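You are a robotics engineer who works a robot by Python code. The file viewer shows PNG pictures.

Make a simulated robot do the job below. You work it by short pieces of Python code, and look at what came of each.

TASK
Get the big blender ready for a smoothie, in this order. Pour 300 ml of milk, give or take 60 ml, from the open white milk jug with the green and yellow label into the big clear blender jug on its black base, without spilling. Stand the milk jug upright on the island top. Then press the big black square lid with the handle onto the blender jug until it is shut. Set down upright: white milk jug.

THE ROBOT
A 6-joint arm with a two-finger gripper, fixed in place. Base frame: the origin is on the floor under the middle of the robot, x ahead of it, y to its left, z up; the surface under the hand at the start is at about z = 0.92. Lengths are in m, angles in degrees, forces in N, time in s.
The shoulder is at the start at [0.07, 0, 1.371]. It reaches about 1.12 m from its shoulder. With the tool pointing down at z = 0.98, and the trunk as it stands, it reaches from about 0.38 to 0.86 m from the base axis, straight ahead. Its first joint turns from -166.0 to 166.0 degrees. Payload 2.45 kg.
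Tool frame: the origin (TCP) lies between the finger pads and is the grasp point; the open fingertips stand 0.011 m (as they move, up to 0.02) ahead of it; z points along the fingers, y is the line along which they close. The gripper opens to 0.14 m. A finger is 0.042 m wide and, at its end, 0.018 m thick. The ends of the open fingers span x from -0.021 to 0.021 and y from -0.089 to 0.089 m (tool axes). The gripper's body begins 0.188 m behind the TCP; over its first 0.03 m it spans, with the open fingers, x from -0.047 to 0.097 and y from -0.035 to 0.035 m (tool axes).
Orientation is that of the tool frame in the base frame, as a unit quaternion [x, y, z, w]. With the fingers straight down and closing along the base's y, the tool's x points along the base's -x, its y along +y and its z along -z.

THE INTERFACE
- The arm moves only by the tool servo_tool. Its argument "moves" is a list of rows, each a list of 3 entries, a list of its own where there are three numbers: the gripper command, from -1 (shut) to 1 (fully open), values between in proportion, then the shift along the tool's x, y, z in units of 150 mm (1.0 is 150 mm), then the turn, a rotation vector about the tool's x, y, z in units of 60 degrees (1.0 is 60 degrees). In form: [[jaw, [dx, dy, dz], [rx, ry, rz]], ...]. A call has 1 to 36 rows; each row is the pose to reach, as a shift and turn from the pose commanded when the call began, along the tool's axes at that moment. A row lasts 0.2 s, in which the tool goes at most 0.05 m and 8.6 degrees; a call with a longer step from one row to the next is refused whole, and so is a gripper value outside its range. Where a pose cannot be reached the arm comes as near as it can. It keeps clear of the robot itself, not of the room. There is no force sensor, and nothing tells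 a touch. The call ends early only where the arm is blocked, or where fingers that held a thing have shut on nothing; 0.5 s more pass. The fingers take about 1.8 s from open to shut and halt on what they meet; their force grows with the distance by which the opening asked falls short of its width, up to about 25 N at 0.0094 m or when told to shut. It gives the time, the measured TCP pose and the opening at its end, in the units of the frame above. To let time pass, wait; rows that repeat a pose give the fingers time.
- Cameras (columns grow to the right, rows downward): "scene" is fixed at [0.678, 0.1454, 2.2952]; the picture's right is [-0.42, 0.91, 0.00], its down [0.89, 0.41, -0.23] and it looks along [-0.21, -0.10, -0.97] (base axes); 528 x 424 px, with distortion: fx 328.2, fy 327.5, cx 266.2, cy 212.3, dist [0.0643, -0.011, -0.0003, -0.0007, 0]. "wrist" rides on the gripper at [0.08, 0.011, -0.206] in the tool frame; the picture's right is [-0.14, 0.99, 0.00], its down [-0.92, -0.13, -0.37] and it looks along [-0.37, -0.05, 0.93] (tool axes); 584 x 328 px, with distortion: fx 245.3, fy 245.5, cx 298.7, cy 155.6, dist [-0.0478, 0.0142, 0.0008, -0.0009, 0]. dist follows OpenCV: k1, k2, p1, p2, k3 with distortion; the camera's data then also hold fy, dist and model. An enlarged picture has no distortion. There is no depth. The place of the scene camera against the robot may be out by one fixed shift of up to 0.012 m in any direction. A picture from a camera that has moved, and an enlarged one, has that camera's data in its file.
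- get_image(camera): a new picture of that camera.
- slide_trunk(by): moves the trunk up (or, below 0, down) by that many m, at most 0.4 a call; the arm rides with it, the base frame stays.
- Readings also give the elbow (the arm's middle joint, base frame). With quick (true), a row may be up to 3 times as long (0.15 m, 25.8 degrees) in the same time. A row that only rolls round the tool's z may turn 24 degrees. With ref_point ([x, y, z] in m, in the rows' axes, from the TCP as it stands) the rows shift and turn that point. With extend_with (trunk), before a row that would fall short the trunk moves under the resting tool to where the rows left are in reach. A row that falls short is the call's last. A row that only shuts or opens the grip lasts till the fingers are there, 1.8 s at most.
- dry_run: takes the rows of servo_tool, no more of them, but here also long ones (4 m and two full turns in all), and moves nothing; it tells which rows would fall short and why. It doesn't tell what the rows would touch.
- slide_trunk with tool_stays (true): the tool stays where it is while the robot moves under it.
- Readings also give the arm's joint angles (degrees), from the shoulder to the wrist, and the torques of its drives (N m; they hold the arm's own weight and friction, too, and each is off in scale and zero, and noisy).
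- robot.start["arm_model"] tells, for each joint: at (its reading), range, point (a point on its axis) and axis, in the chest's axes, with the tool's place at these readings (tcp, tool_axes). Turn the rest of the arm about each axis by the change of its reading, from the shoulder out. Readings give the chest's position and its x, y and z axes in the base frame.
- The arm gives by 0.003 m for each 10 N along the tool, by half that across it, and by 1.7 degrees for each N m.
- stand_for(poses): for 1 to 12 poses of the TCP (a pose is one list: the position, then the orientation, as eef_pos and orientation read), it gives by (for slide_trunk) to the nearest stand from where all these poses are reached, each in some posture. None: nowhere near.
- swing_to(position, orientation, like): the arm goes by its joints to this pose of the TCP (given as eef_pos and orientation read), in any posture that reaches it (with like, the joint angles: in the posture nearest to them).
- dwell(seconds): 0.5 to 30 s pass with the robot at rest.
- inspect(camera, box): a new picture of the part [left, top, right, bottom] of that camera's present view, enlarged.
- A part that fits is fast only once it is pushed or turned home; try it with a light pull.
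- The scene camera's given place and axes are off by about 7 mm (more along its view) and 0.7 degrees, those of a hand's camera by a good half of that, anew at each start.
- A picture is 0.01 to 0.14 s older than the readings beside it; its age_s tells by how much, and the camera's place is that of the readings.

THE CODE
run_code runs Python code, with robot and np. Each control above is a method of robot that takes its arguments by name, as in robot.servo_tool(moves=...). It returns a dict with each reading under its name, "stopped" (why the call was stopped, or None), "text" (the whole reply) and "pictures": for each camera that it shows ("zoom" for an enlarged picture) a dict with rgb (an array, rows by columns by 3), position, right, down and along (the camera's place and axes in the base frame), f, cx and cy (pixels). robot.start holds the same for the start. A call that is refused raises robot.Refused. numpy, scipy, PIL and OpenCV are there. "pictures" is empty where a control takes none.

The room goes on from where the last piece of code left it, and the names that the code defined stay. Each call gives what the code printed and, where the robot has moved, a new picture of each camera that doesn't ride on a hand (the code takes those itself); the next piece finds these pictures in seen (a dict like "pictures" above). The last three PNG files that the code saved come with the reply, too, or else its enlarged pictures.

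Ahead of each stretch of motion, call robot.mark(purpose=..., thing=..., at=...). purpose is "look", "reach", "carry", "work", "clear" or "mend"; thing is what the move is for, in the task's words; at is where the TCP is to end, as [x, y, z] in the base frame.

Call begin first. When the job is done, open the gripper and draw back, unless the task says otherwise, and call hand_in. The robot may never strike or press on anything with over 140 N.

Request:
begin()

```text
The code runs in /workdir/runs/start0.
time: 0.0
eef_pos: [0.4778, 0.0589, 1.6008]
orientation: [0.0, 1.0, 0.0, 0.0]
finger_gap: 0.1398
joint angles: [-8.3, 1.5, 0.0, 74.2, 0.0, 104.4, 8.2]
joint torques: [1.07, -14.37, -0.33, -9.34, 0.13, 0.04, 0.01]
elbow: [0.1191, 0.0064, 1.7839]
trunk travel left (down, up): [-0.181, 0.049]
chest position: [0.0395, 0.0002, 1.3713]
chest axes: [[1.0, 0.0004, 0.0], [-0.0004, 1.0, 0.0], [0.0, 0.0, 1.0]]
at 0 s; pictures: scene
```

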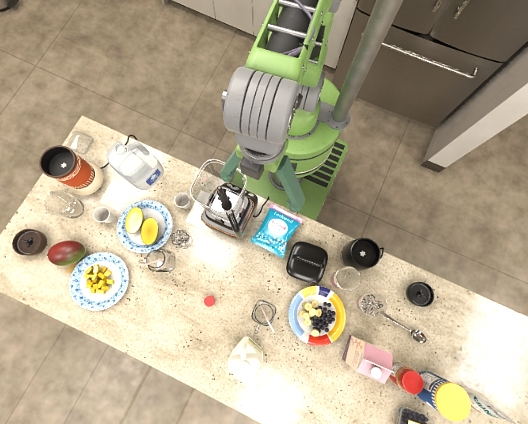

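```python
import numpy as np, cv2
from PIL import Image
print(robot.start.keys())
print(robot.start['arm_model'])
print(robot.start['text'])
def save(p,name,s=1):
    im=Image.fromarray(p['rgb'])
    if s!=1: im=im.resize((int(im.width*s),int(im.height*s)),Image.LANCZOS)
    im.save(name)
S0=robot.get_image(camera='scene')['pictures']['scene']
print({k:v for k,v in S0.items() if k!='rgb'})
W0=robot.get_image(camera='wrist')['pictures']['wrist']
print({k:v for k,v in W0.items() if k!='rgb'})
save(S0,'s0.png',2.5); save(W0,'w0.png',2)
z=robot.inspect(camera='scene',box=[170,140,350,290])['pictures']
print({k:v for k,v in z['zoom'].items() if k!='rgb'}, z['zoom']['rgb'].shape)
save(z['zoom'],'z0.png')
```

```text
dict_keys(['stopped', 'text', 'time', 'eef_pos', 'orientation', 'finger_gap', 'joint angles', 'joint torques', 'elbow', 'trunk travel left (down, up)', 'chest position', 'chest axes', 'pictures', 'arm_model'])
{'at': [-8.25, 1.45, 0.0, 74.17, -0.01, 104.37, 8.23], 'range': [[-164.0, 164.0], [-84.0, 118.0], [0.0, 0.0], [2.0, 147.0], [-164.0, 164.0], [-115.0, 115.0], [-172.0, 172.0]], 'point': [[0.03, 0.0, -0.175], [0.03, 0.0, 0.0], [0.0331, 0.0005, 0.1248], [0.0801, 0.0073, 0.4149], [0.188, 0.0229, 0.4842], [0.4383, 0.0592, 0.549], [0.4383, 0.0592, 0.479]], 'axis': [[0.0, 0.0, -1.0], [-0.1435, 0.9896, 0.0], [0.0, 0.0, 0.0], [-0.1435, 0.9896, 0.0], [0.9587, 0.139, 0.2483], [-0.1435, 0.9896, -0.0001], [0.0001, -0.0001, -1.0]], 'slides': [False, False, False, False, False, False, False], 'tcp': [0.4384, 0.0592, 0.229], 'tool_axes': [[-1.0, -0.0004, -0.0001], [-0.0004, 1.0, -0.0001], [0.0001, -0.0001, -1.0]]}
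time: 0.0
eef_pos: [0.4778, 0.0589, 1.6008]
orientation: [0.0, 1.0, 0.0, 0.0]
finger_gap: 0.1398
joint angles: [-8.3, 1.5, 0.0, 74.2, 0.0, 104.4, 8.2]
joint torques: [1.07, -14.37, -0.33, -9.34, 0.13, 0.04, 0.01]
elbow: [0.1191, 0.0064, 1.7839]
trunk travel left (down, up): [-0.181, 0.049]
chest position: [0.0395, 0.0002, 1.3713]
chest axes: [[1.0, 0.0004, 0.0], [-0.0004, 1.0, 0.0], [0.0, 0.0, 1.0]]
{'position': array([0.678 , 0.1454, 2.2952]), 'right': array([-0.4166,  0.9091,  0.    ]), 'down': array([ 0.885 ,  0.4056, -0.2288]), 'along': array([-0.208 , -0.0953, -0.9735]), 'f': 328.2, 'cx': 266.2, 'cy': 212.3, 'fy': 327.5, 'dist': array([ 0.0643, -0.011 , -0.0003, -0.0007,  0.    ]), 'model': 'radial', 'age_s': 0.118}
{'position': array([0.3978, 0.0703, 1.8055]), 'right': array([ 0.1363,  0.9907, -0.0018]), 'down': array([ 0.921 , -0.126 ,  0.3686]), 'along': array([ 0.3649, -0.0519, -0.9297]), 'f': 245.3, 'cx': 298.7, 'cy': 155.6, 'fy': 245.5, 'dist': array([-0.0478,  0.0142,  0.0008, -0.0009,  0.    ]), 'model': 'radial', 'age_s': 0.138}
{'position': array([0.678 , 0.1454, 2.2952]), 'right': array([-0.4166,  0.9091,  0.    ]), 'down': array([ 0.885 ,  0.4056, -0.2288]), 'along': array([-0.208 , -0.0953, -0.9735]), 'f': 930.8, 'cx': 281.0, 'cy': 204.7, 'age_s': 0.118} (425, 528, 3)
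at 0 s; pictures: s0.png, w0.png, z0.png
```

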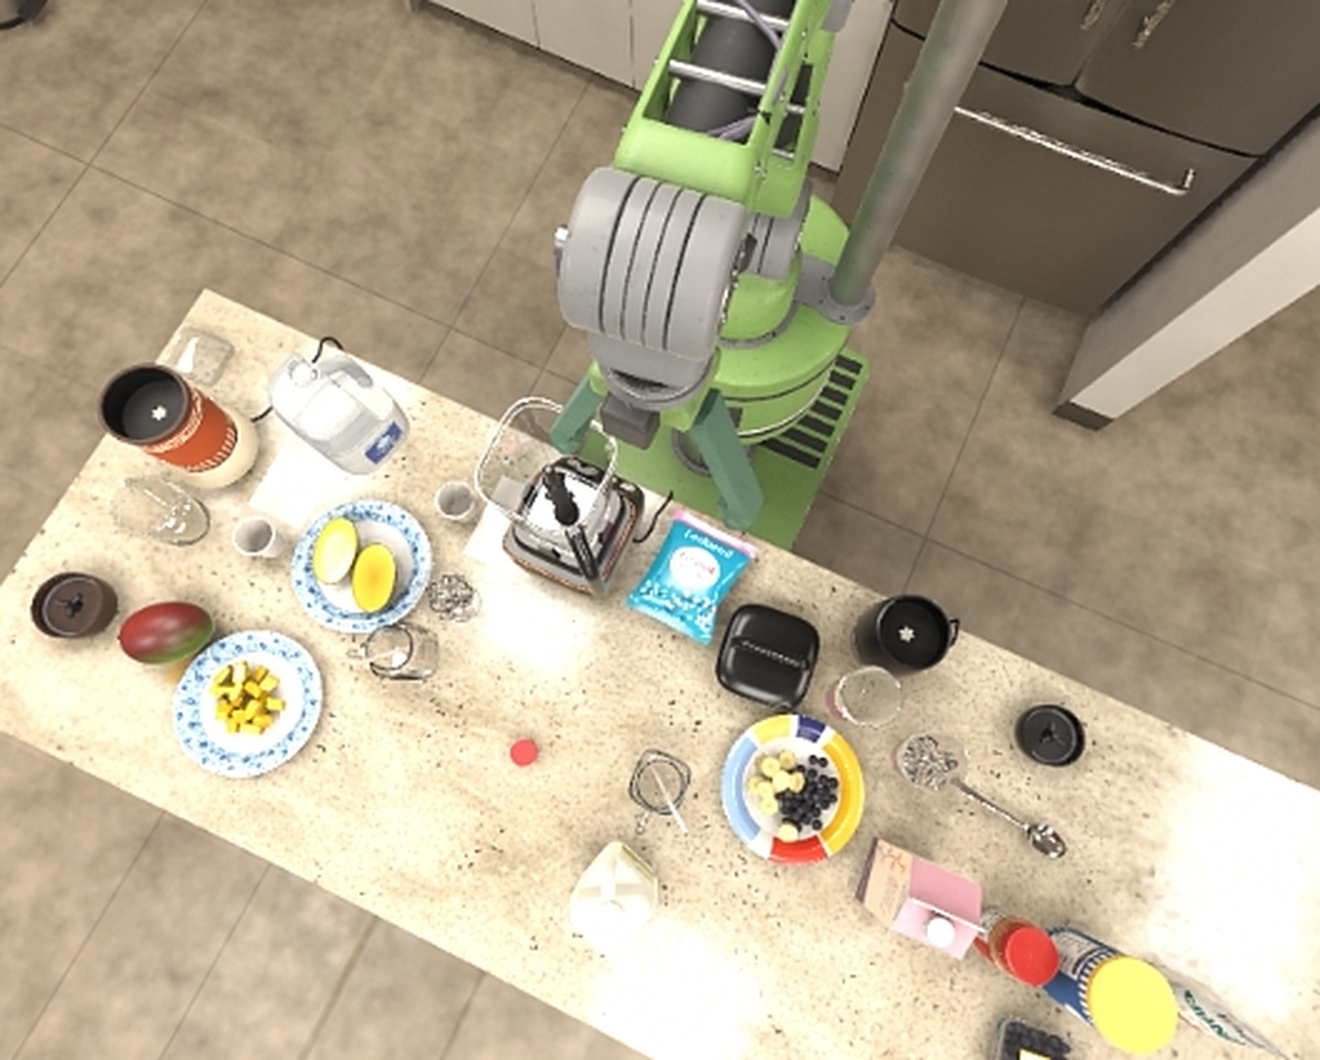

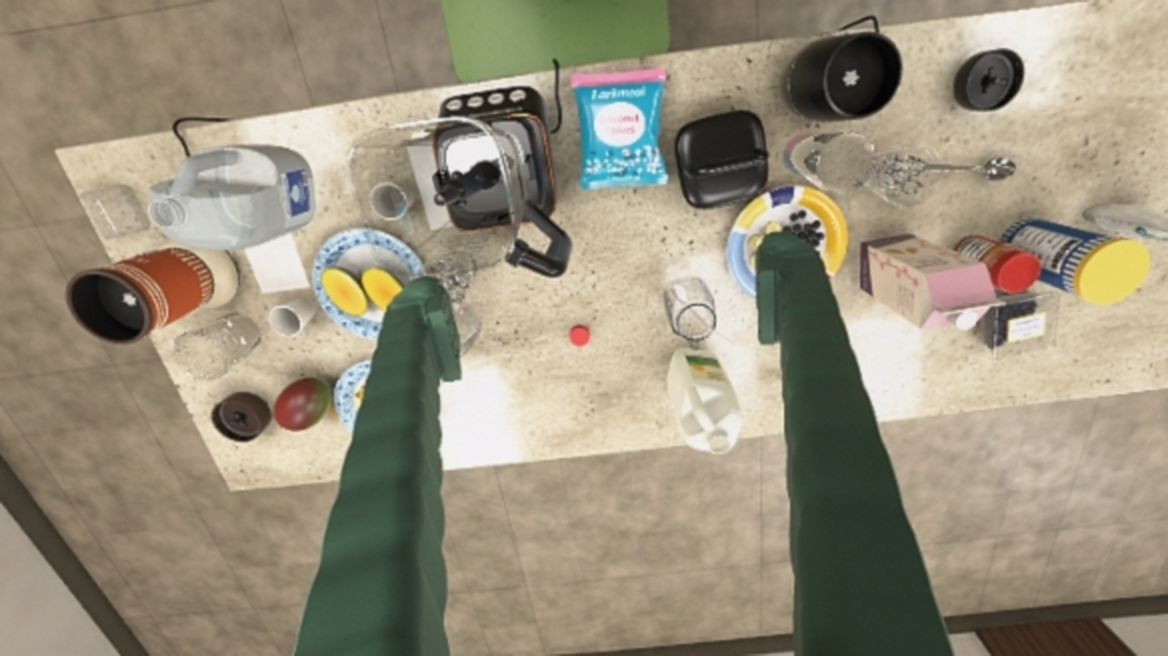

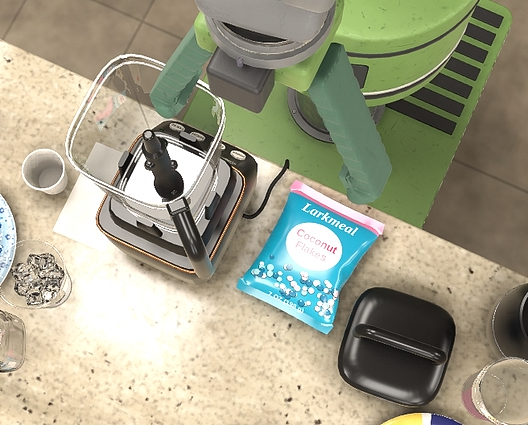

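```python
def zoom(cam,box,name,s=2):
    p=robot.inspect(camera=cam,box=box)['pictures']['zoom']
    save(p,name,s); print(name,p['rgb'].shape,p['f'],p['cx'],p['cy'])
    return p
Zj_s=zoom('scene',[210,325,285,390],'a.png')
Zj_w=zoom('wrist',[300,165,410,235],'b.png')
Zj_w2=zoom('wrist',[325,170,380,230],'c.png')
```

```text
a.png (425, 528, 3) 2205.9 387.9 -752.3
b.png (327, 584, 3) 1130.8 28.5 -43.5
c.png (327, 584, 3) 1324.4 -0.9 -77.8
at 0 s; pictures: a.png, b.png, c.png
```

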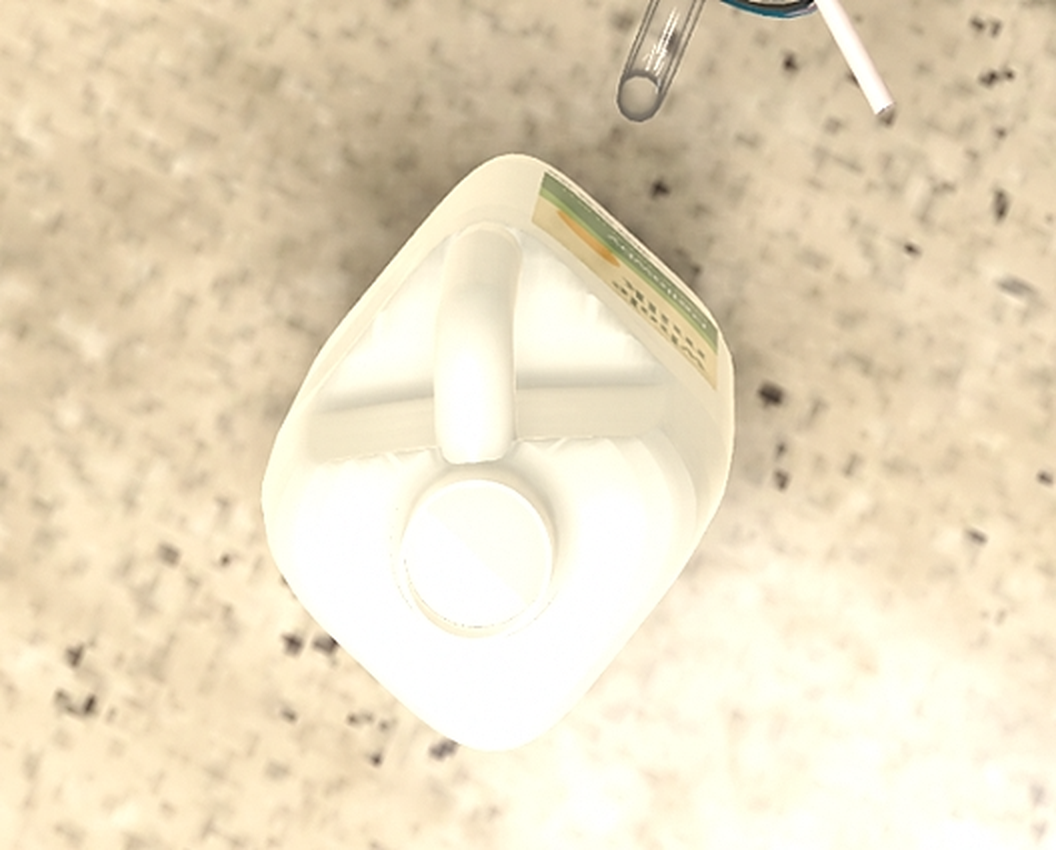

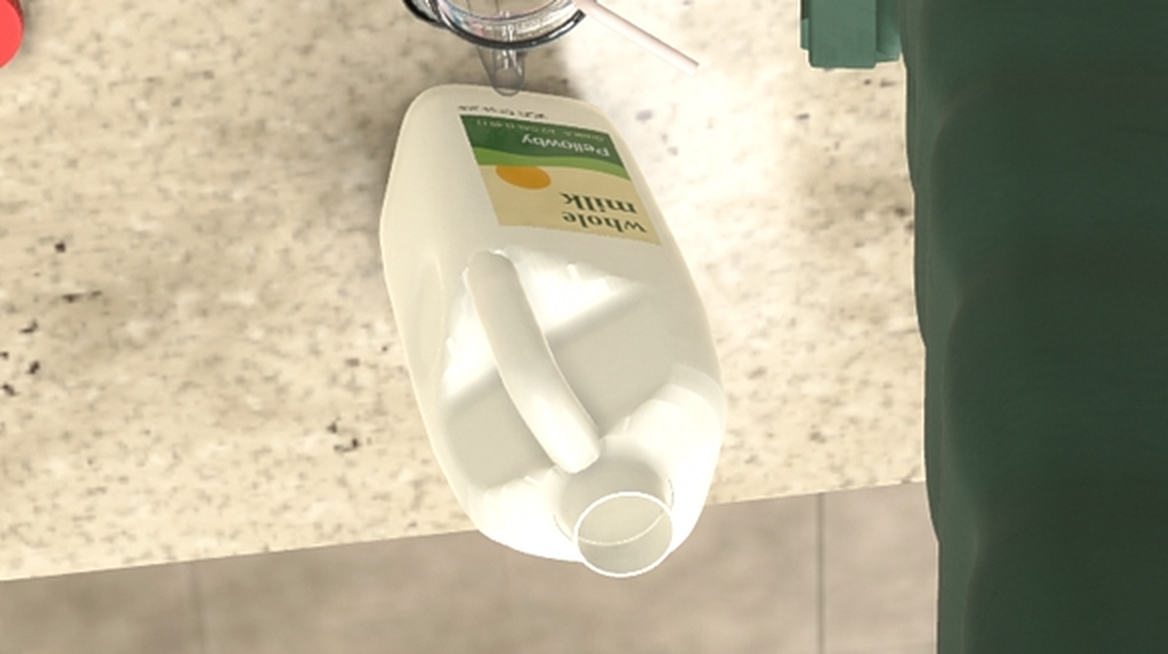

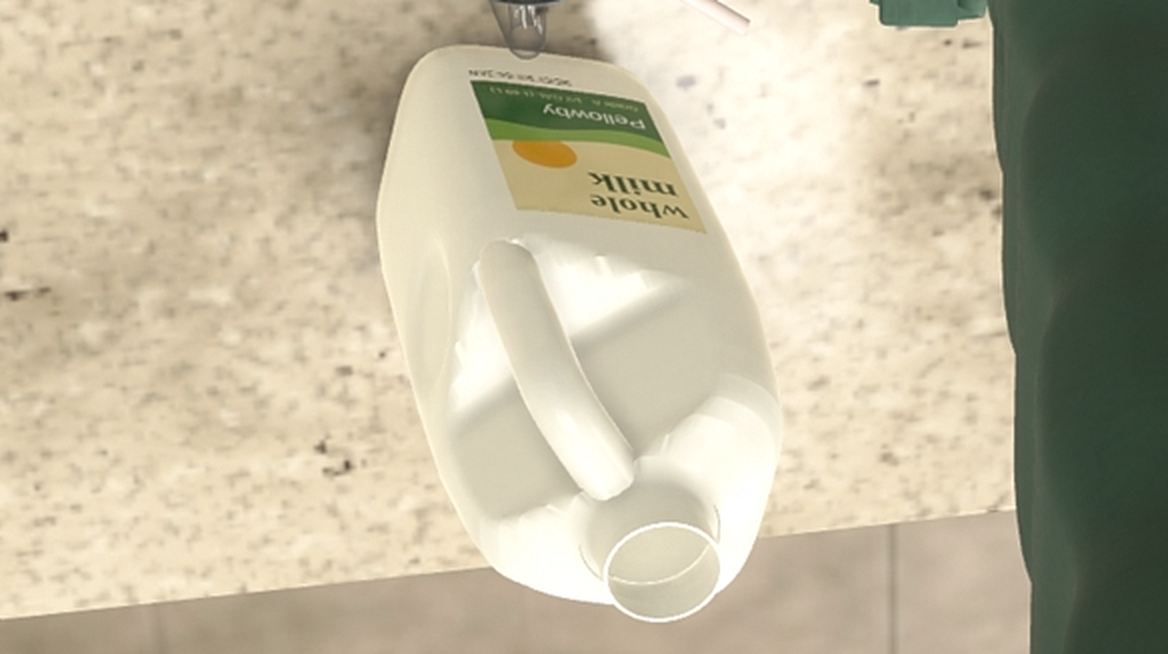

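```python
Zb_s=zoom('scene',[180,150,280,245],'a.png')
Zb_w=zoom('wrist',[160,35,310,145],'b.png')
Zl_s=zoom('scene',[275,235,340,290],'c.png')
```

```text
a.png (425, 528, 3) 1468.2 424.8 278.5
b.png (327, 584, 3) 711.1 480.9 357.8
c.png (425, 528, 3) 2539.1 -54.7 -175.6
at 0 s; pictures: a.png, b.png, c.png
```

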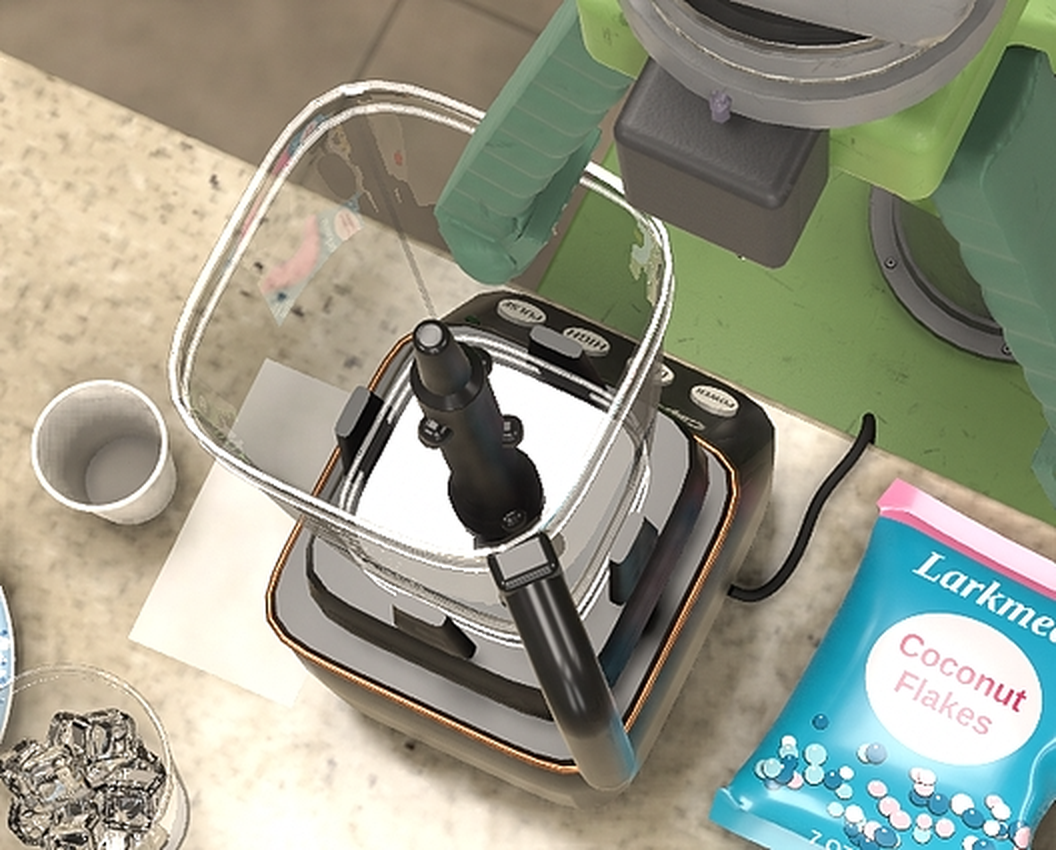

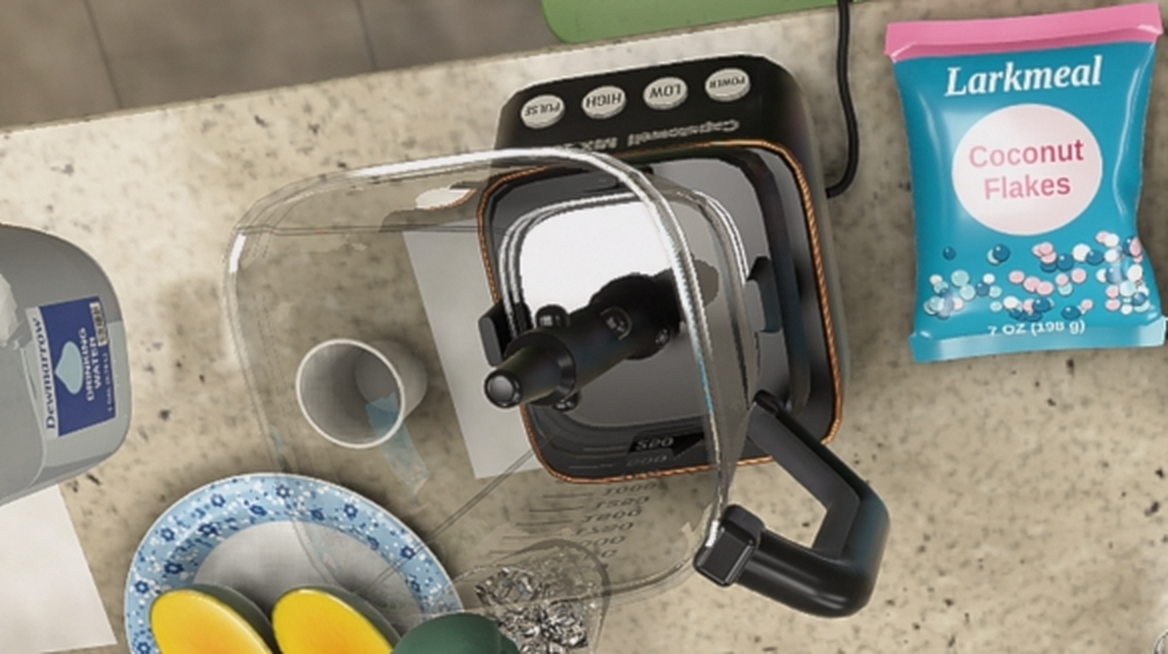

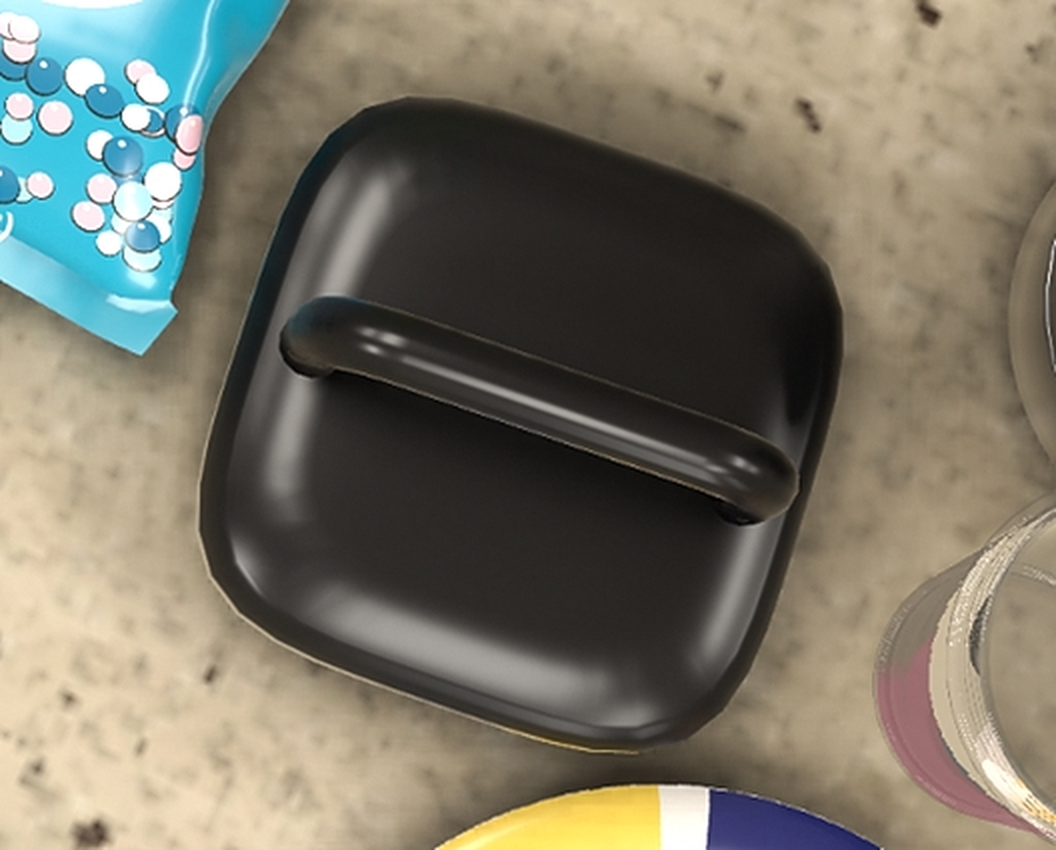

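```python
from scipy.spatial.transform import Rotation as Rot
def camR(p): return np.array([p['right'],p['down'],p['along']]).T
def Kof(p): return np.array([[p['f'],0,p['cx']],[0,p.get('fy',p['f']),p['cy']],[0,0,1.]])
def ray(p,u,v):
    if 'dist' in p:
        q=cv2.undistortPoints(np.array([[[u,v]]],float),Kof(p),np.array(p['dist']))[0,0]
    else: q=[(u-p['cx'])/p['f'],(v-p['cy'])/p['f']]
    d=camR(p)@np.array([q[0],q[1],1.]); return np.array(p['position']),d/np.linalg.norm(d)
def atz(p,u,v,z):
    o,d=ray(p,u,v); return o+d*(z-o[2])/d[2]
def proj(p,X):
    X=np.atleast_2d(X); Y=(X-p['position'])@camR(p)
    return cv2.projectPoints(Y,np.zeros(3),np.zeros(3),Kof(p),np.array(p.get('dist',np.zeros(5))))[0][:,0]
def tri(*obs):
    A=np.zeros((3,3));b=np.zeros(3);rs=[]
    for p,u,v in obs:
        o,d=ray(p,u,v);M=np.eye(3)-np.outer(d,d);A+=M;b+=M@o;rs.append((o,M))
    X=np.linalg.solve(A,b);return X.round(4),[round(float(np.linalg.norm(M@(X-o))),4) for o,M in rs]
def h(p,u,v,s=2): return (p,(u+.5)/s-.5,(v+.5)/s-.5)
np.set_printoptions(precision=4,suppress=True)
print('mouth',tri(h(Zj_s,478,553),h(Zj_w2,663,572)))
print('handle foot',tri(h(Zj_s,485,228),h(Zj_w2,500,243)))
print('label TL',tri(h(Zj_s,532,222),h(Zj_w2,515,209)))
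print('label TR',tri(h(Zj_s,716,390),h(Zj_w2,707,234)))
print('label BL',tri(h(Zj_s,544,171),h(Zj_w2,470,80)))
print('label BR',tri(h(Zj_s,718,333),h(Zj_w2,643,97)))
print('spindle top',tri(h(Zb_s,430,335),h(Zb_w,502,388)))
print('handle top',tri(h(Zb_s,522,560),h(Zb_w,718,553)))
print('power',tri(h(Zb_s,715,398),h(Zb_w,728,83)))
print('bag',tri(h(Zb_s,893,481),h(Zb_w,887,24)))
print('paper',tri(h(Zb_s,267,359),h(Zb_w,405,232)))
print('red cap',tri(h(S0,524,752,2.5),h(W0,580,336)))
for u,v in [(1230,1040),(0,725),(570,1000),(205,290),(1319,795)]: print(atz(*h(S0,u,v,2.5),0.92))
Zl_w=zoom('wrist',[320,45,410,110],'a.png')
Zm_w=zoom('wrist',[310,125,390,190],'b.png')
Zm_s=zoom('scene',[235,290,295,345],'c.png')
```

```text
mouth (array([0.9238, 0.1901, 1.1407]), [0.0106, 0.0106])
handle foot (array([0.8738, 0.1623, 1.0249]), [0.0127, 0.0127])
label TL (array([0.8699, 0.1718, 1.0098]), [0.0111, 0.0111])
label TR (array([0.8866, 0.2354, 1.0138]), [0.0113, 0.0113])
label BL (array([0.8699, 0.1712, 0.9131]), [0.0122, 0.0122])
label BR (array([0.8896, 0.2367, 0.9069]), [0.0121, 0.0121])
spindle top (array([ 0.4522, -0.1166,  1.282 ]), [0.0093, 0.0093])
handle top (array([ 0.5169, -0.0433,  1.3157]), [0.0088, 0.0088])
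power (array([ 0.3463, -0.0653,  0.9529]), [0.0115, 0.0115])
bag (array([0.3263, 0.022 , 0.8777]), [0.013, 0.013])
paper (array([ 0.3932, -0.317 ,  0.8035]), [0.0097, 0.0097])
red cap (array([ 0.8148, -0.0388,  0.873 ]), [0.0127, 0.0127])
[0.7333 1.0697 0.92  ]
[ 1.1058 -0.8109  0.92  ]
[1.098  0.1803 0.92  ]
[ 0.3231 -0.9318  0.92  ]
[0.345  1.1039 0.92  ]
a.png (327, 584, 3) 1196.6 -37.3 550.1
b.png (327, 584, 3) 1225.8 33.8 154.2
c.png (425, 528, 3) 2572.5 273.2 -607.9
at 0 s; pictures: a.png, b.png, c.png
```

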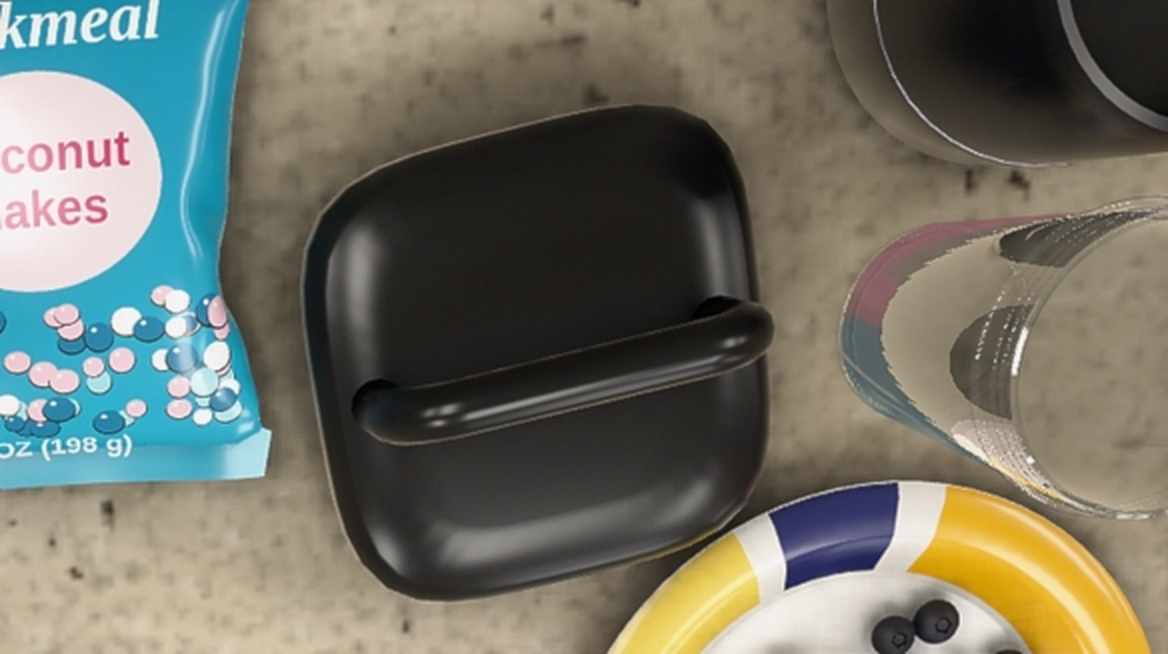

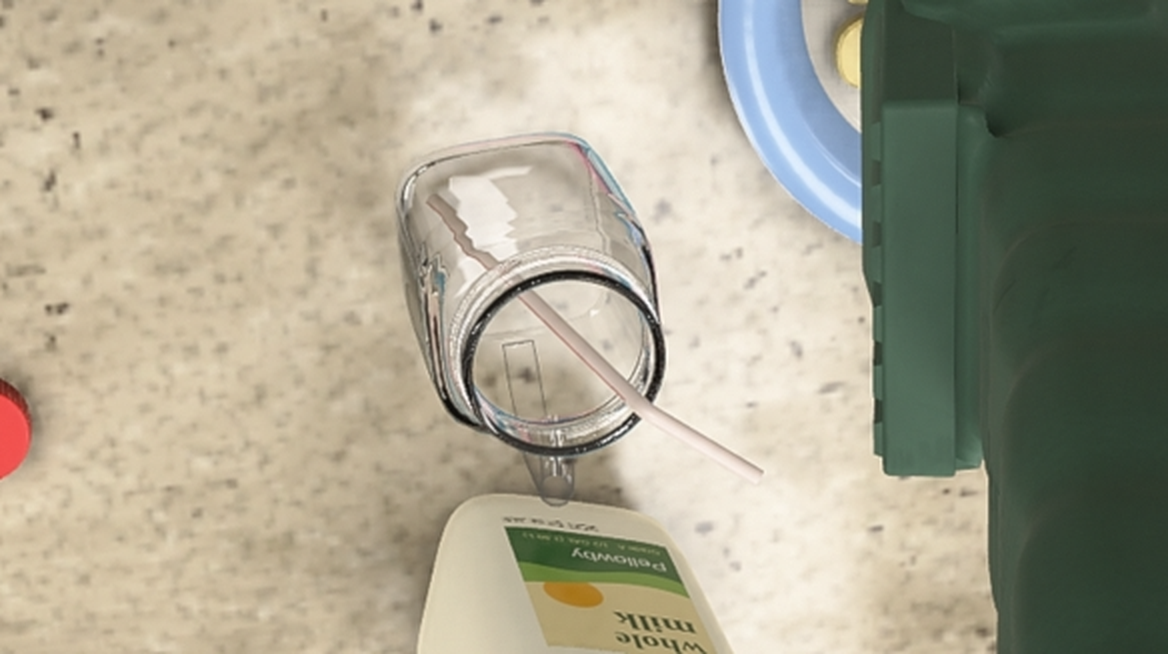

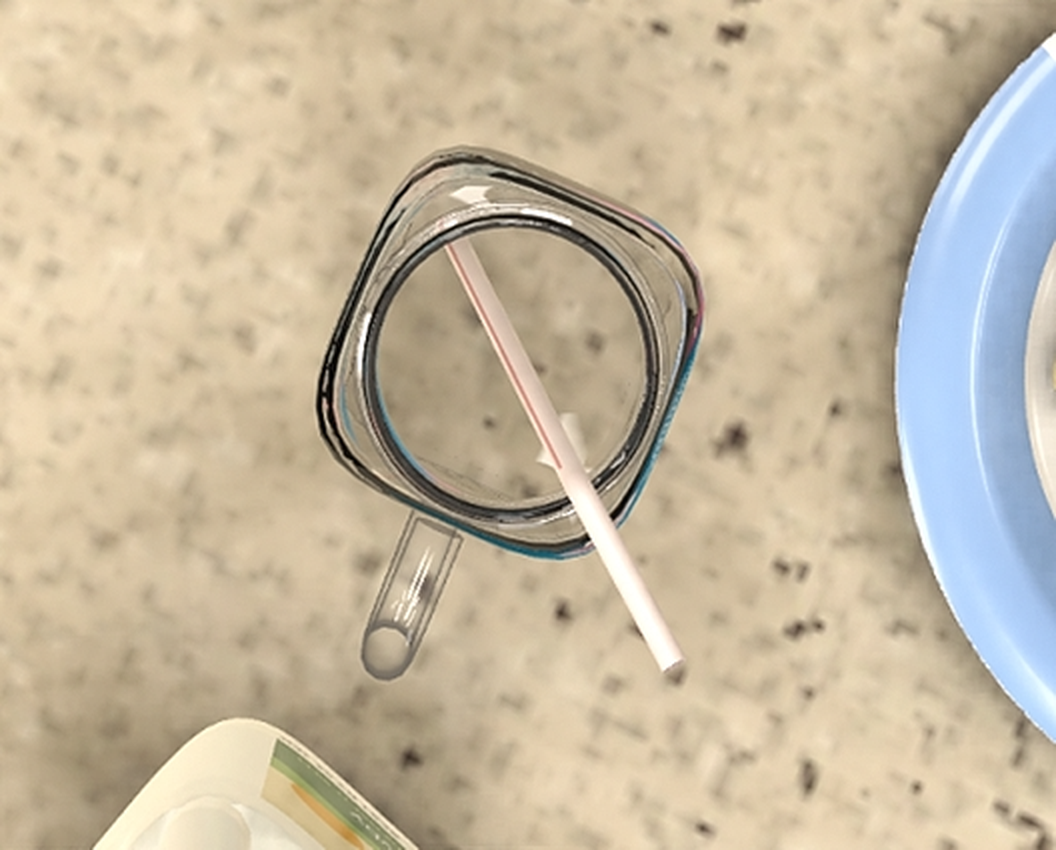

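```python
import time
def mosaic(cam,s=4,nx=5,ny=5,region=None):
    base=robot.get_image(camera=cam); rd={k:base.get(k) for k in ['eef_pos','orientation']}
    b=base['pictures'][cam]; H,W=b['rgb'].shape[:2]
    f=b['f']*s; pad=20
    cx=(b['cx']+pad)*s; cy=(b['cy']+pad)*s; WW=int((W+2*pad)*s); HH=int((H+2*pad)*s)
    acc=np.zeros((HH,WW,3),np.float32); wt=np.zeros((HH,WW),np.float32)
    l,t,r,bo=region if region else (0,0,W,H)
    for i in range(nx):
        for j in range(ny):
            box=[l+(r-l)*i/nx,t+(bo-t)*j/ny,l+(r-l)*(i+1)/nx,t+(bo-t)*(j+1)/ny]
            p=robot.inspect(camera=cam,box=[int(round(x)) for x in box])['pictures']['zoom']
            k=f/p['f']; M=np.array([[k,0,cx-k*p['cx']],[0,k,cy-k*p['cy']]])
            hh,ww=p['rgb'].shape[:2]
            w=np.outer(np.minimum(np.arange(hh),np.arange(hh)[::-1]).clip(0,30),np.minimum(np.arange(ww),np.arange(ww)[::-1]).clip(0,30)).astype(np.float32)
            ww_=cv2.warpAffine(w,M,(WW,HH))
            acc+=cv2.warpAffine(p['rgb'].astype(np.float32),M,(WW,HH),flags=cv2.INTER_CUBIC,borderMode=cv2.BORDER_REPLICATE)*ww_[...,None]; wt+=ww_
    img=(acc/np.maximum(wt,1e-6)[...,None]).clip(0,255).astype(np.uint8)
    return dict(rgb=img,position=b['position'],right=b['right'],down=b['down'],along=b['along'],f=f,cx=cx,cy=cy,cam=cam,**rd)
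t=time.time()
MS=mosaic('scene',region=(0,100,528,424),nx=5,ny=4); MW0=mosaic('wrist')
print(time.time()-t, MW0['eef_pos'])
save(MS,'a.png',0.7); save(MW0,'b.png',0.7)
```

```text
35.434669733047485 None
at 0 s; pictures: a.png, b.png
```

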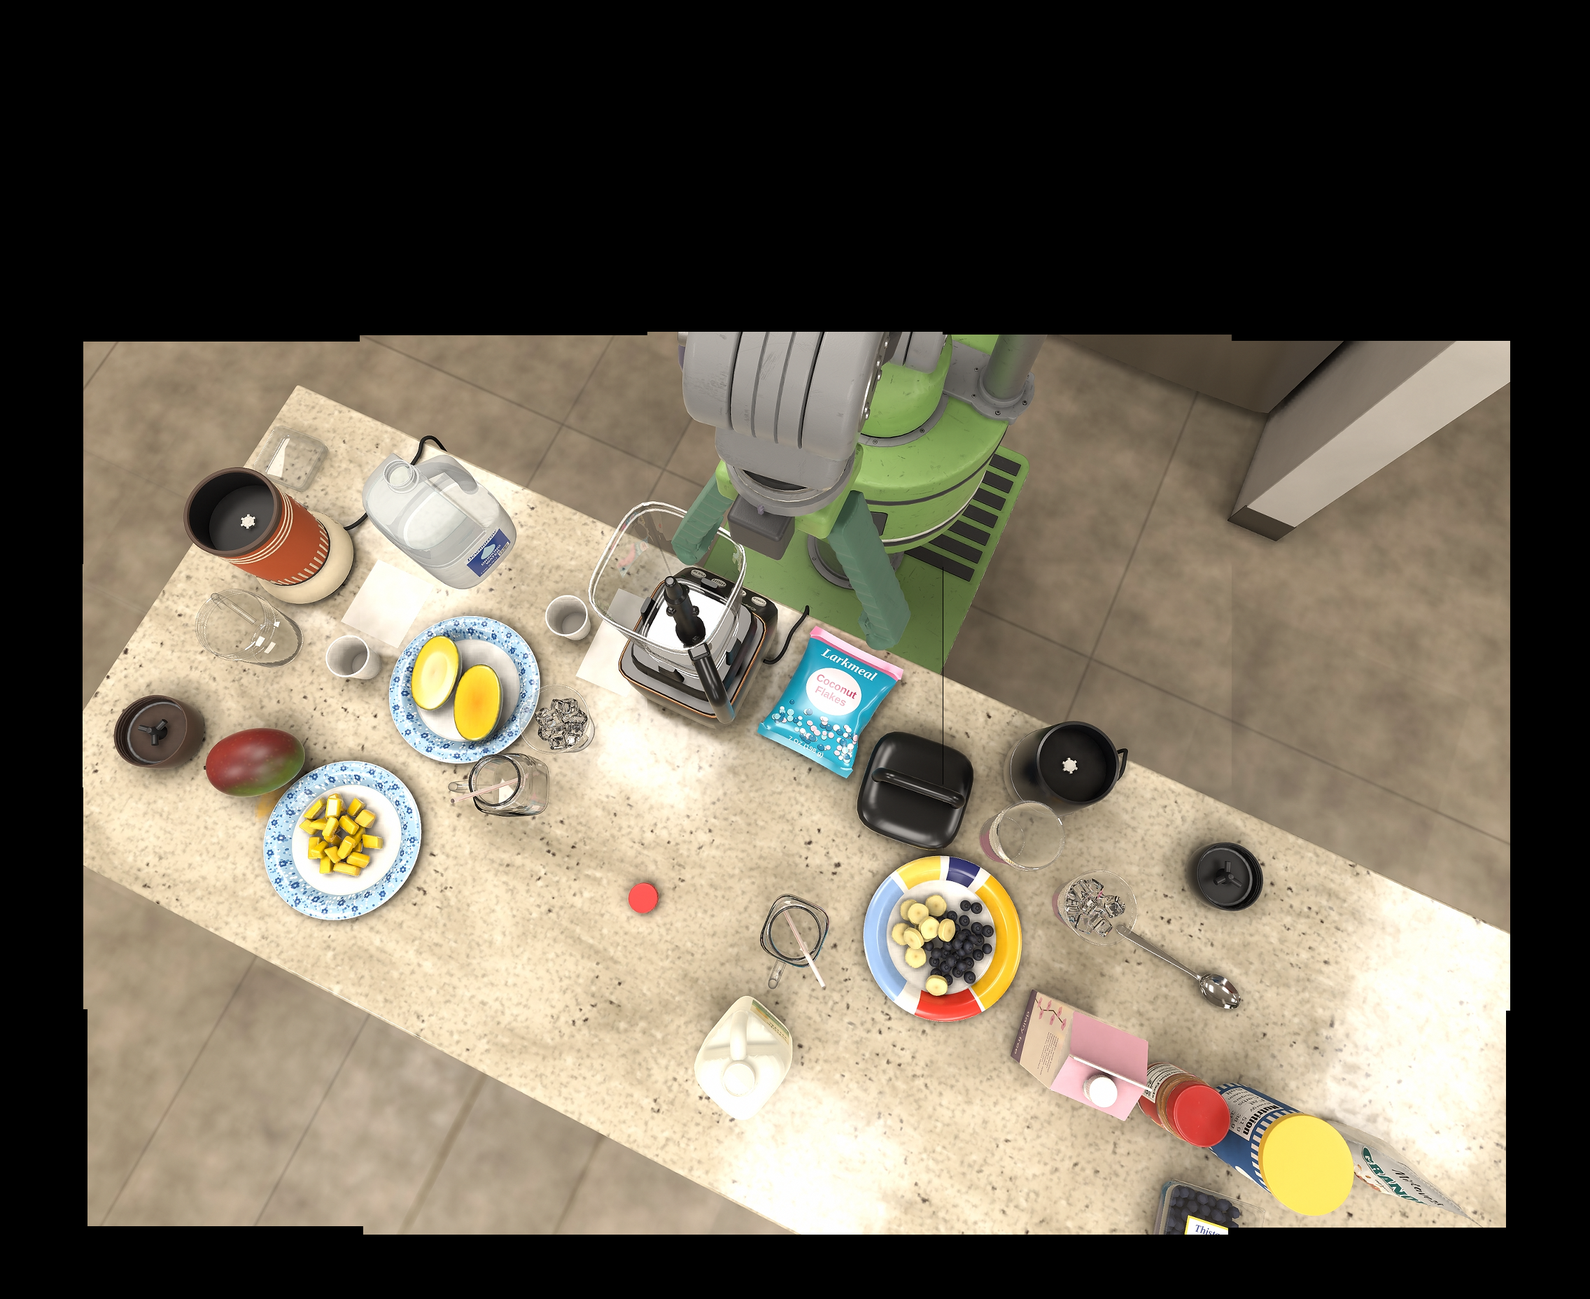

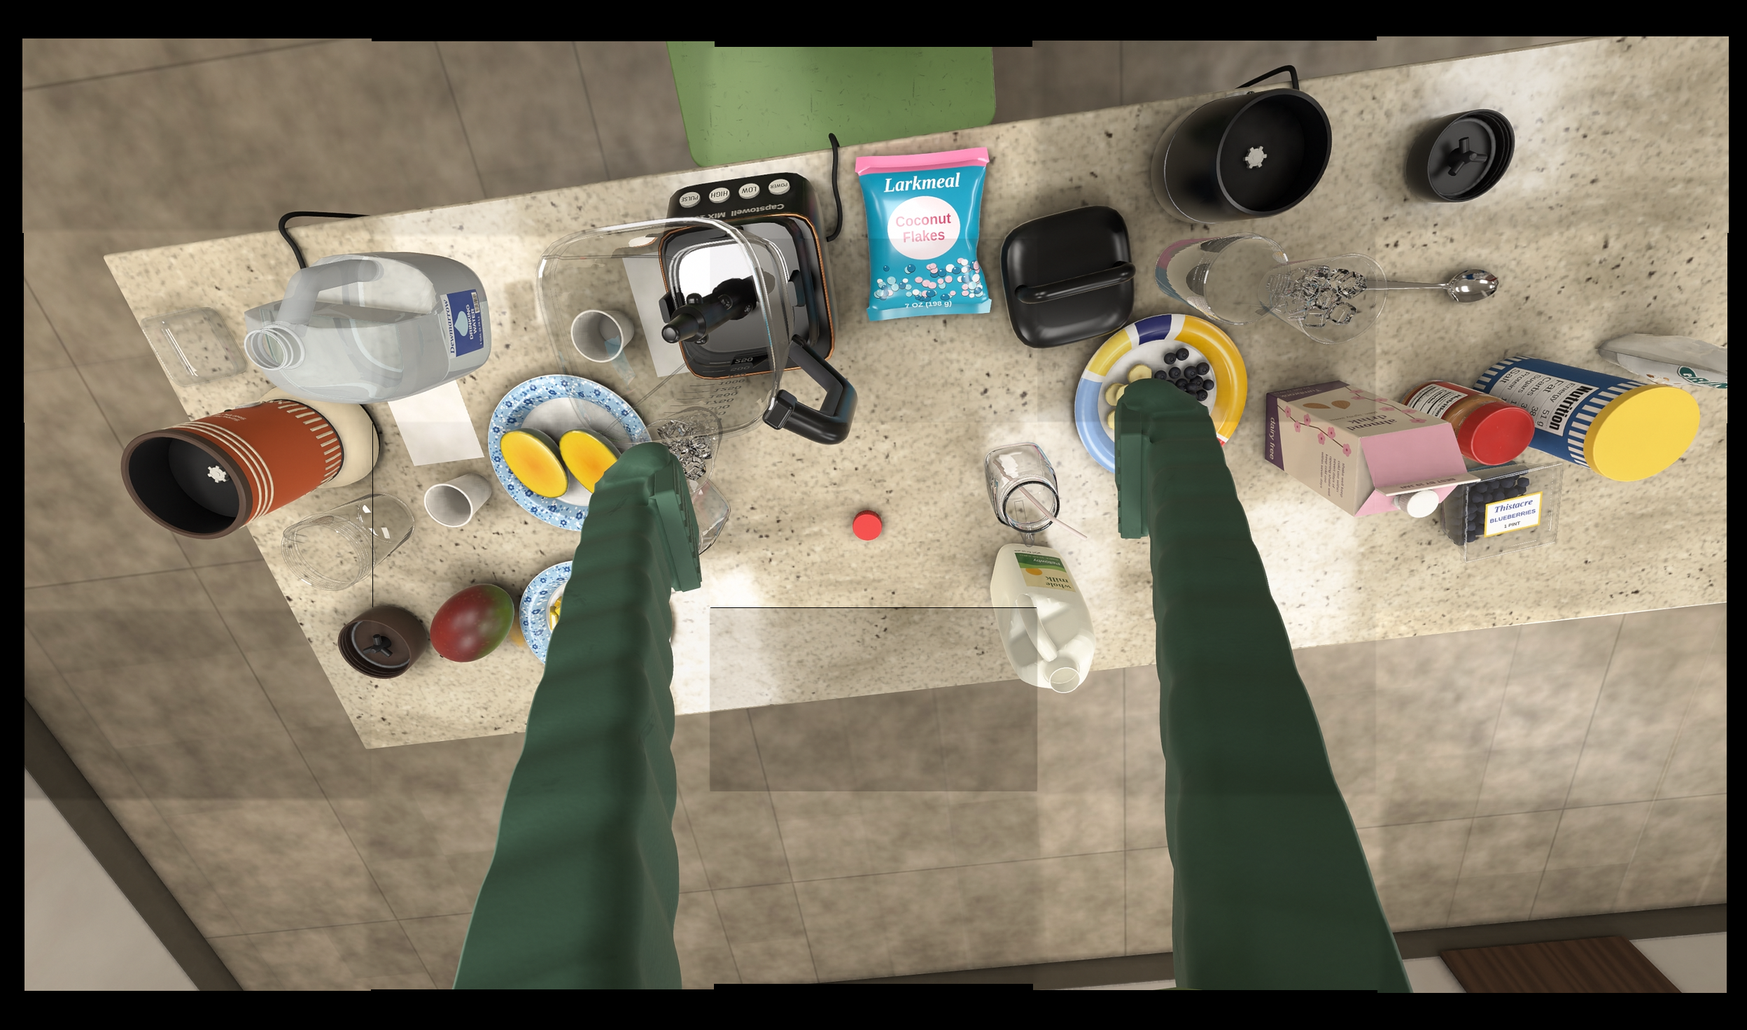

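```python
from scipy.optimize import least_squares
def orthoR(R):
    U,_,Vt=np.linalg.svd(R); return U@Vt
def projn(p,X):
    Y=(np.atleast_2d(X)-p['position'])@camR(p)
    return np.c_[p['f']*Y[:,0]/Y[:,2]+p['cx'],p['f']*Y[:,1]/Y[:,2]+p['cy']],Y[:,2]
def ortho(p,z=0.92,xr=(0.28,1.15),yr=(-0.95,1.1),res=0.001):
    xs=np.arange(xr[0],xr[1],res); ys=np.arange(yr[0],yr[1],res)
    Y,X=np.meshgrid(ys,xs); P=np.c_[X.ravel(),Y.ravel(),np.full(X.size,z)]
    uv,d=projn(p,P); uv[d<=0.01]=-1e4
    uv=uv.reshape(*X.shape,2).astype(np.float32)
    return cv2.remap(p['rgb'],uv[...,0],uv[...,1],cv2.INTER_LINEAR)
def hp(im):
    g=cv2.cvtColor(im,cv2.COLOR_RGB2GRAY).astype(np.float32)
    return cv2.GaussianBlur(g,(0,0),1.0)-cv2.GaussianBlur(g,(0,0),6)
def match_plane(pa,pb,z=0.92,srch=40,win=22,step=25,thr=0.7):
    A=ortho(pa,z);B=ortho(pb,z);a=hp(A);b=hp(B);out=[]
    hsv=cv2.cvtColor(A,cv2.COLOR_RGB2HSV)
    ok=((hsv[...,0]>10)&(hsv[...,0]<28)&(hsv[...,1]>12)&(hsv[...,1]<110)&(hsv[...,2]>60))
    for r in range(win+srch,a.shape[0]-win-srch,step):
        for c in range(win+srch,a.shape[1]-win-srch,step):
            if ok[r-win:r+win+1,c-win:c+win+1].mean()<0.98: continue
            if not(0.35<0.28+r*.001<1.07): continue
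            if B[r,c].sum()==0: continue
            T=a[r-win:r+win+1,c-win:c+win+1]
            m=cv2.matchTemplate(b[r-win-srch:r+win+srch+1,c-win-srch:c+win+srch+1],T,cv2.TM_CCOEFF_NORMED)
            _,mx,_,(j,i)=cv2.minMaxLoc(m)
            if mx<thr or i in(0,2*srch) or j in(0,2*srch): continue
            di=0.5*(m[i-1,j]-m[i+1,j])/(m[i-1,j]-2*m[i,j]+m[i+1,j]); dj=0.5*(m[i,j-1]-m[i,j+1])/(m[i,j-1]-2*m[i,j]+m[i,j+1])
            Pa=[0.28+r*.001,-0.95+c*.001,z]; Pb=[0.28+(r+i+di-srch)*.001,-0.95+(c+j+dj-srch)*.001,z]
            out.append(np.r_[projn(pa,Pa)[0][0],projn(pb,Pb)[0][0],Pa[:2],np.subtract(Pb,Pa)[:2],mx])
    return np.array(out)
m0=match_plane(MS,MW0); print(len(m0)); print(m0[::25,4:])
MW0['eef_pos']=robot.start['eef_pos']; MW0['orientation']=robot.start['orientation']
def corr(p,x):
    q=dict(p); R=orthoR(camR(p)); R2=R@Rot.from_rotvec(x[3:6]).as_matrix()
    q['position']=np.array(p['position'])+R@x[:3]; q['right'],q['down'],q['along']=R2.T; return q
def backz(p,uv,z):
    d=np.c_[(uv[:,0]-p['cx'])/p['f'],(uv[:,1]-p['cy'])/p['f'],np.ones(len(uv))]@camR(p).T
    return p['position']+d*((z-p['position'][2])/d[:,2])[:,None]
def res(x):
    a=backz(corr(MS,x[:6]),m0[:,:2],x[12]); b=backz(corr(MW0,x[6:12]),m0[:,2:4],x[12])
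    e=(a-b)[:,:2].ravel()/0.0005
    e=np.sign(e)*np.sqrt(2*np.log1p(e**2/2))
    return np.r_[e,x[:3]/0.008,x[3:6]/np.radians(.5),x[6:9]/0.003,x[9:12]/np.radians(.3),(x[12]-0.92)/0.004]
s=least_squares(lambda x:np.r_[(backz(corr(MS,x[:6]),m0[:,:2],x[12])-backz(corr(MW0,x[6:12]),m0[:,2:4],x[12]))[:,:2].ravel()/0.003,res(x)[-13:]],np.r_[np.zeros(12),0.92],loss='soft_l1')
s=least_squares(res,s.x); X=s.x
print(X[:3],np.degrees(X[3:6]),X[6:9],np.degrees(X[9:12]),X[12]); print(np.percentile(abs(s.fun[:-13])*0.5,[50,90,99]))
```

```text
459
[[ 0.367  -0.888  -0.0147  0.0377  0.9604]
 [ 0.392   0.212  -0.017   0.018   0.9324]
 [ 0.442   0.637  -0.0183  0.013   0.908 ]
 [ 0.492   0.837  -0.0191  0.0104  0.9231]
 [ 0.542   0.812  -0.0195  0.0102  0.9336]
 [ 0.592   0.112  -0.0199  0.0193  0.9743]
 [ 0.617   0.512  -0.0202  0.0129  0.7764]
 [ 0.642   0.512  -0.021   0.0129  0.9786]
 [ 0.667   0.212  -0.0212  0.0177  0.9437]
 [ 0.717  -0.163  -0.0221  0.0244  0.9512]
 [ 0.742   0.012  -0.0228  0.0211  0.9679]
 [ 0.767   0.087  -0.0231  0.0195  0.9447]
 [ 0.817  -0.213  -0.0245  0.0258  0.9517]
 [ 0.842   0.537  -0.025   0.0112  0.89  ]
 [ 0.892  -0.113  -0.0266  0.0239  0.9679]
 [ 0.917   0.562  -0.0268  0.0102  0.87  ]
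 [ 0.992  -0.138  -0.0293  0.0246  0.9414]
 [ 1.042  -0.663  -0.0317  0.0389  0.8673]
 [ 1.067  -0.088  -0.0316  0.0236  0.9466]]
[0.008  0.0016 0.0163] [-0.058   0.6247 -0.1045] [-0.0008  0.0017 -0.0018] [-0.544   0.2114  0.1025] 0.9199538132032291
[0.0936 0.2998 1.1416]
at 0 s; pictures: none, as the robot has not moved
```

```python
def cs(p): return corr(p,X[:6])
def cw(p): return corr(p,X[6:12])
def T2(ps,a,pw,b,s=2): return tri(h(cs(ps),*a,s),h(cw(pw),*b,s))
def report():
    print('mouth',T2(Zj_s,(478,553),Zj_w2,(663,572)))
    print('handle foot',T2(Zj_s,(485,228),Zj_w2,(500,243)))
    print('label TL',T2(Zj_s,(532,222),Zj_w2,(515,209)))
    print('label TR',T2(Zj_s,(716,390),Zj_w2,(707,234)))
    print('label BL',T2(Zj_s,(544,171),Zj_w2,(470,80)))
    print('label BR',T2(Zj_s,(718,333),Zj_w2,(643,97)))
    print('spindle top',T2(Zb_s,(430,335),Zb_w,(502,388)))
    print('handle top',T2(Zb_s,(522,560),Zb_w,(718,553)))
    print('power',T2(Zb_s,(715,398),Zb_w,(728,83)))
    print('bag',T2(Zb_s,(893,481),Zb_w,(887,24)))
    print('paper',T2(Zb_s,(267,359),Zb_w,(405,232)))
    print('straw tip',T2(Zm_s,(673,665),Zm_w,(760,475)))
    print('mason mouth',T2(Zm_s,(512,368),Zm_w,(565,363)))
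report()
z=T2(Zj_s,(478,553),Zj_w2,(663,572))[0][2]
print('mouth dia',np.linalg.norm(atz(*h(cs(Zj_s),403,553),z)-atz(*h(cs(Zj_s),553,553),z)))
def grid(p,z,xr,yr,res,step=0.02):
    im=ortho(p,z,xr,yr,res).copy()
    for x in np.arange(np.ceil(xr[0]/step)*step,xr[1],step):
        r=int(round((x-xr[0])/res)); im[r:r+1,::3]=(255,0,0); cv2.putText(im,'%.2f'%x,(0,r),0,0.4,(0,0,255),1)
    for y in np.arange(np.ceil(yr[0]/step)*step,yr[1],step):
        c=int(round((y-yr[0])/res)); im[::3,c:c+1]=(255,0,0); cv2.putText(im,'%.2f'%y,(c,12),0,0.4,(0,0,255),1)
    return im
Image.fromarray(grid(cs(Zj_s),1.05,(0.82,1.0),(0.1,0.29),0.0002)).save('a.png')
Image.fromarray(grid(cs(MS),0.95,(0.28,1.15),(-0.6,0.7),0.001,0.1)).save('b.png')
```

```text
mouth (array([0.9066, 0.1959, 1.1753]), [0.0003, 0.0003])
handle foot (array([0.8585, 0.1699, 1.0653]), [0.0012, 0.0012])
label TL (array([0.8546, 0.1791, 1.0513]), [0.0005, 0.0005])
label TR (array([0.8715, 0.2402, 1.0532]), [0.0002, 0.0002])
label BL (array([0.8542, 0.179 , 0.9606]), [0.0001, 0.0001])
label BR (array([0.874 , 0.2419, 0.9528]), [0.0, 0.0])
spindle top (array([ 0.4548, -0.0927,  1.3259]), [0.0002, 0.0002])
handle top (array([ 0.5154, -0.0273,  1.3463]), [0.0009, 0.0009])
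power (array([ 0.3577, -0.0431,  1.0195]), [0.0002, 0.0002])
bag (array([0.3354, 0.0371, 0.9239]), [0.0006, 0.0006])
paper (array([ 0.4055, -0.2628,  0.9194]), [0.0003, 0.0003])
straw tip (array([0.7887, 0.2509, 1.0687]), [0.0005, 0.0005])
mason mouth (array([0.7473, 0.1921, 1.0498]), [0.0, 0.0])
mouth dia 0.03470453116875747
at 0 s; pictures: a.png, b.png
```

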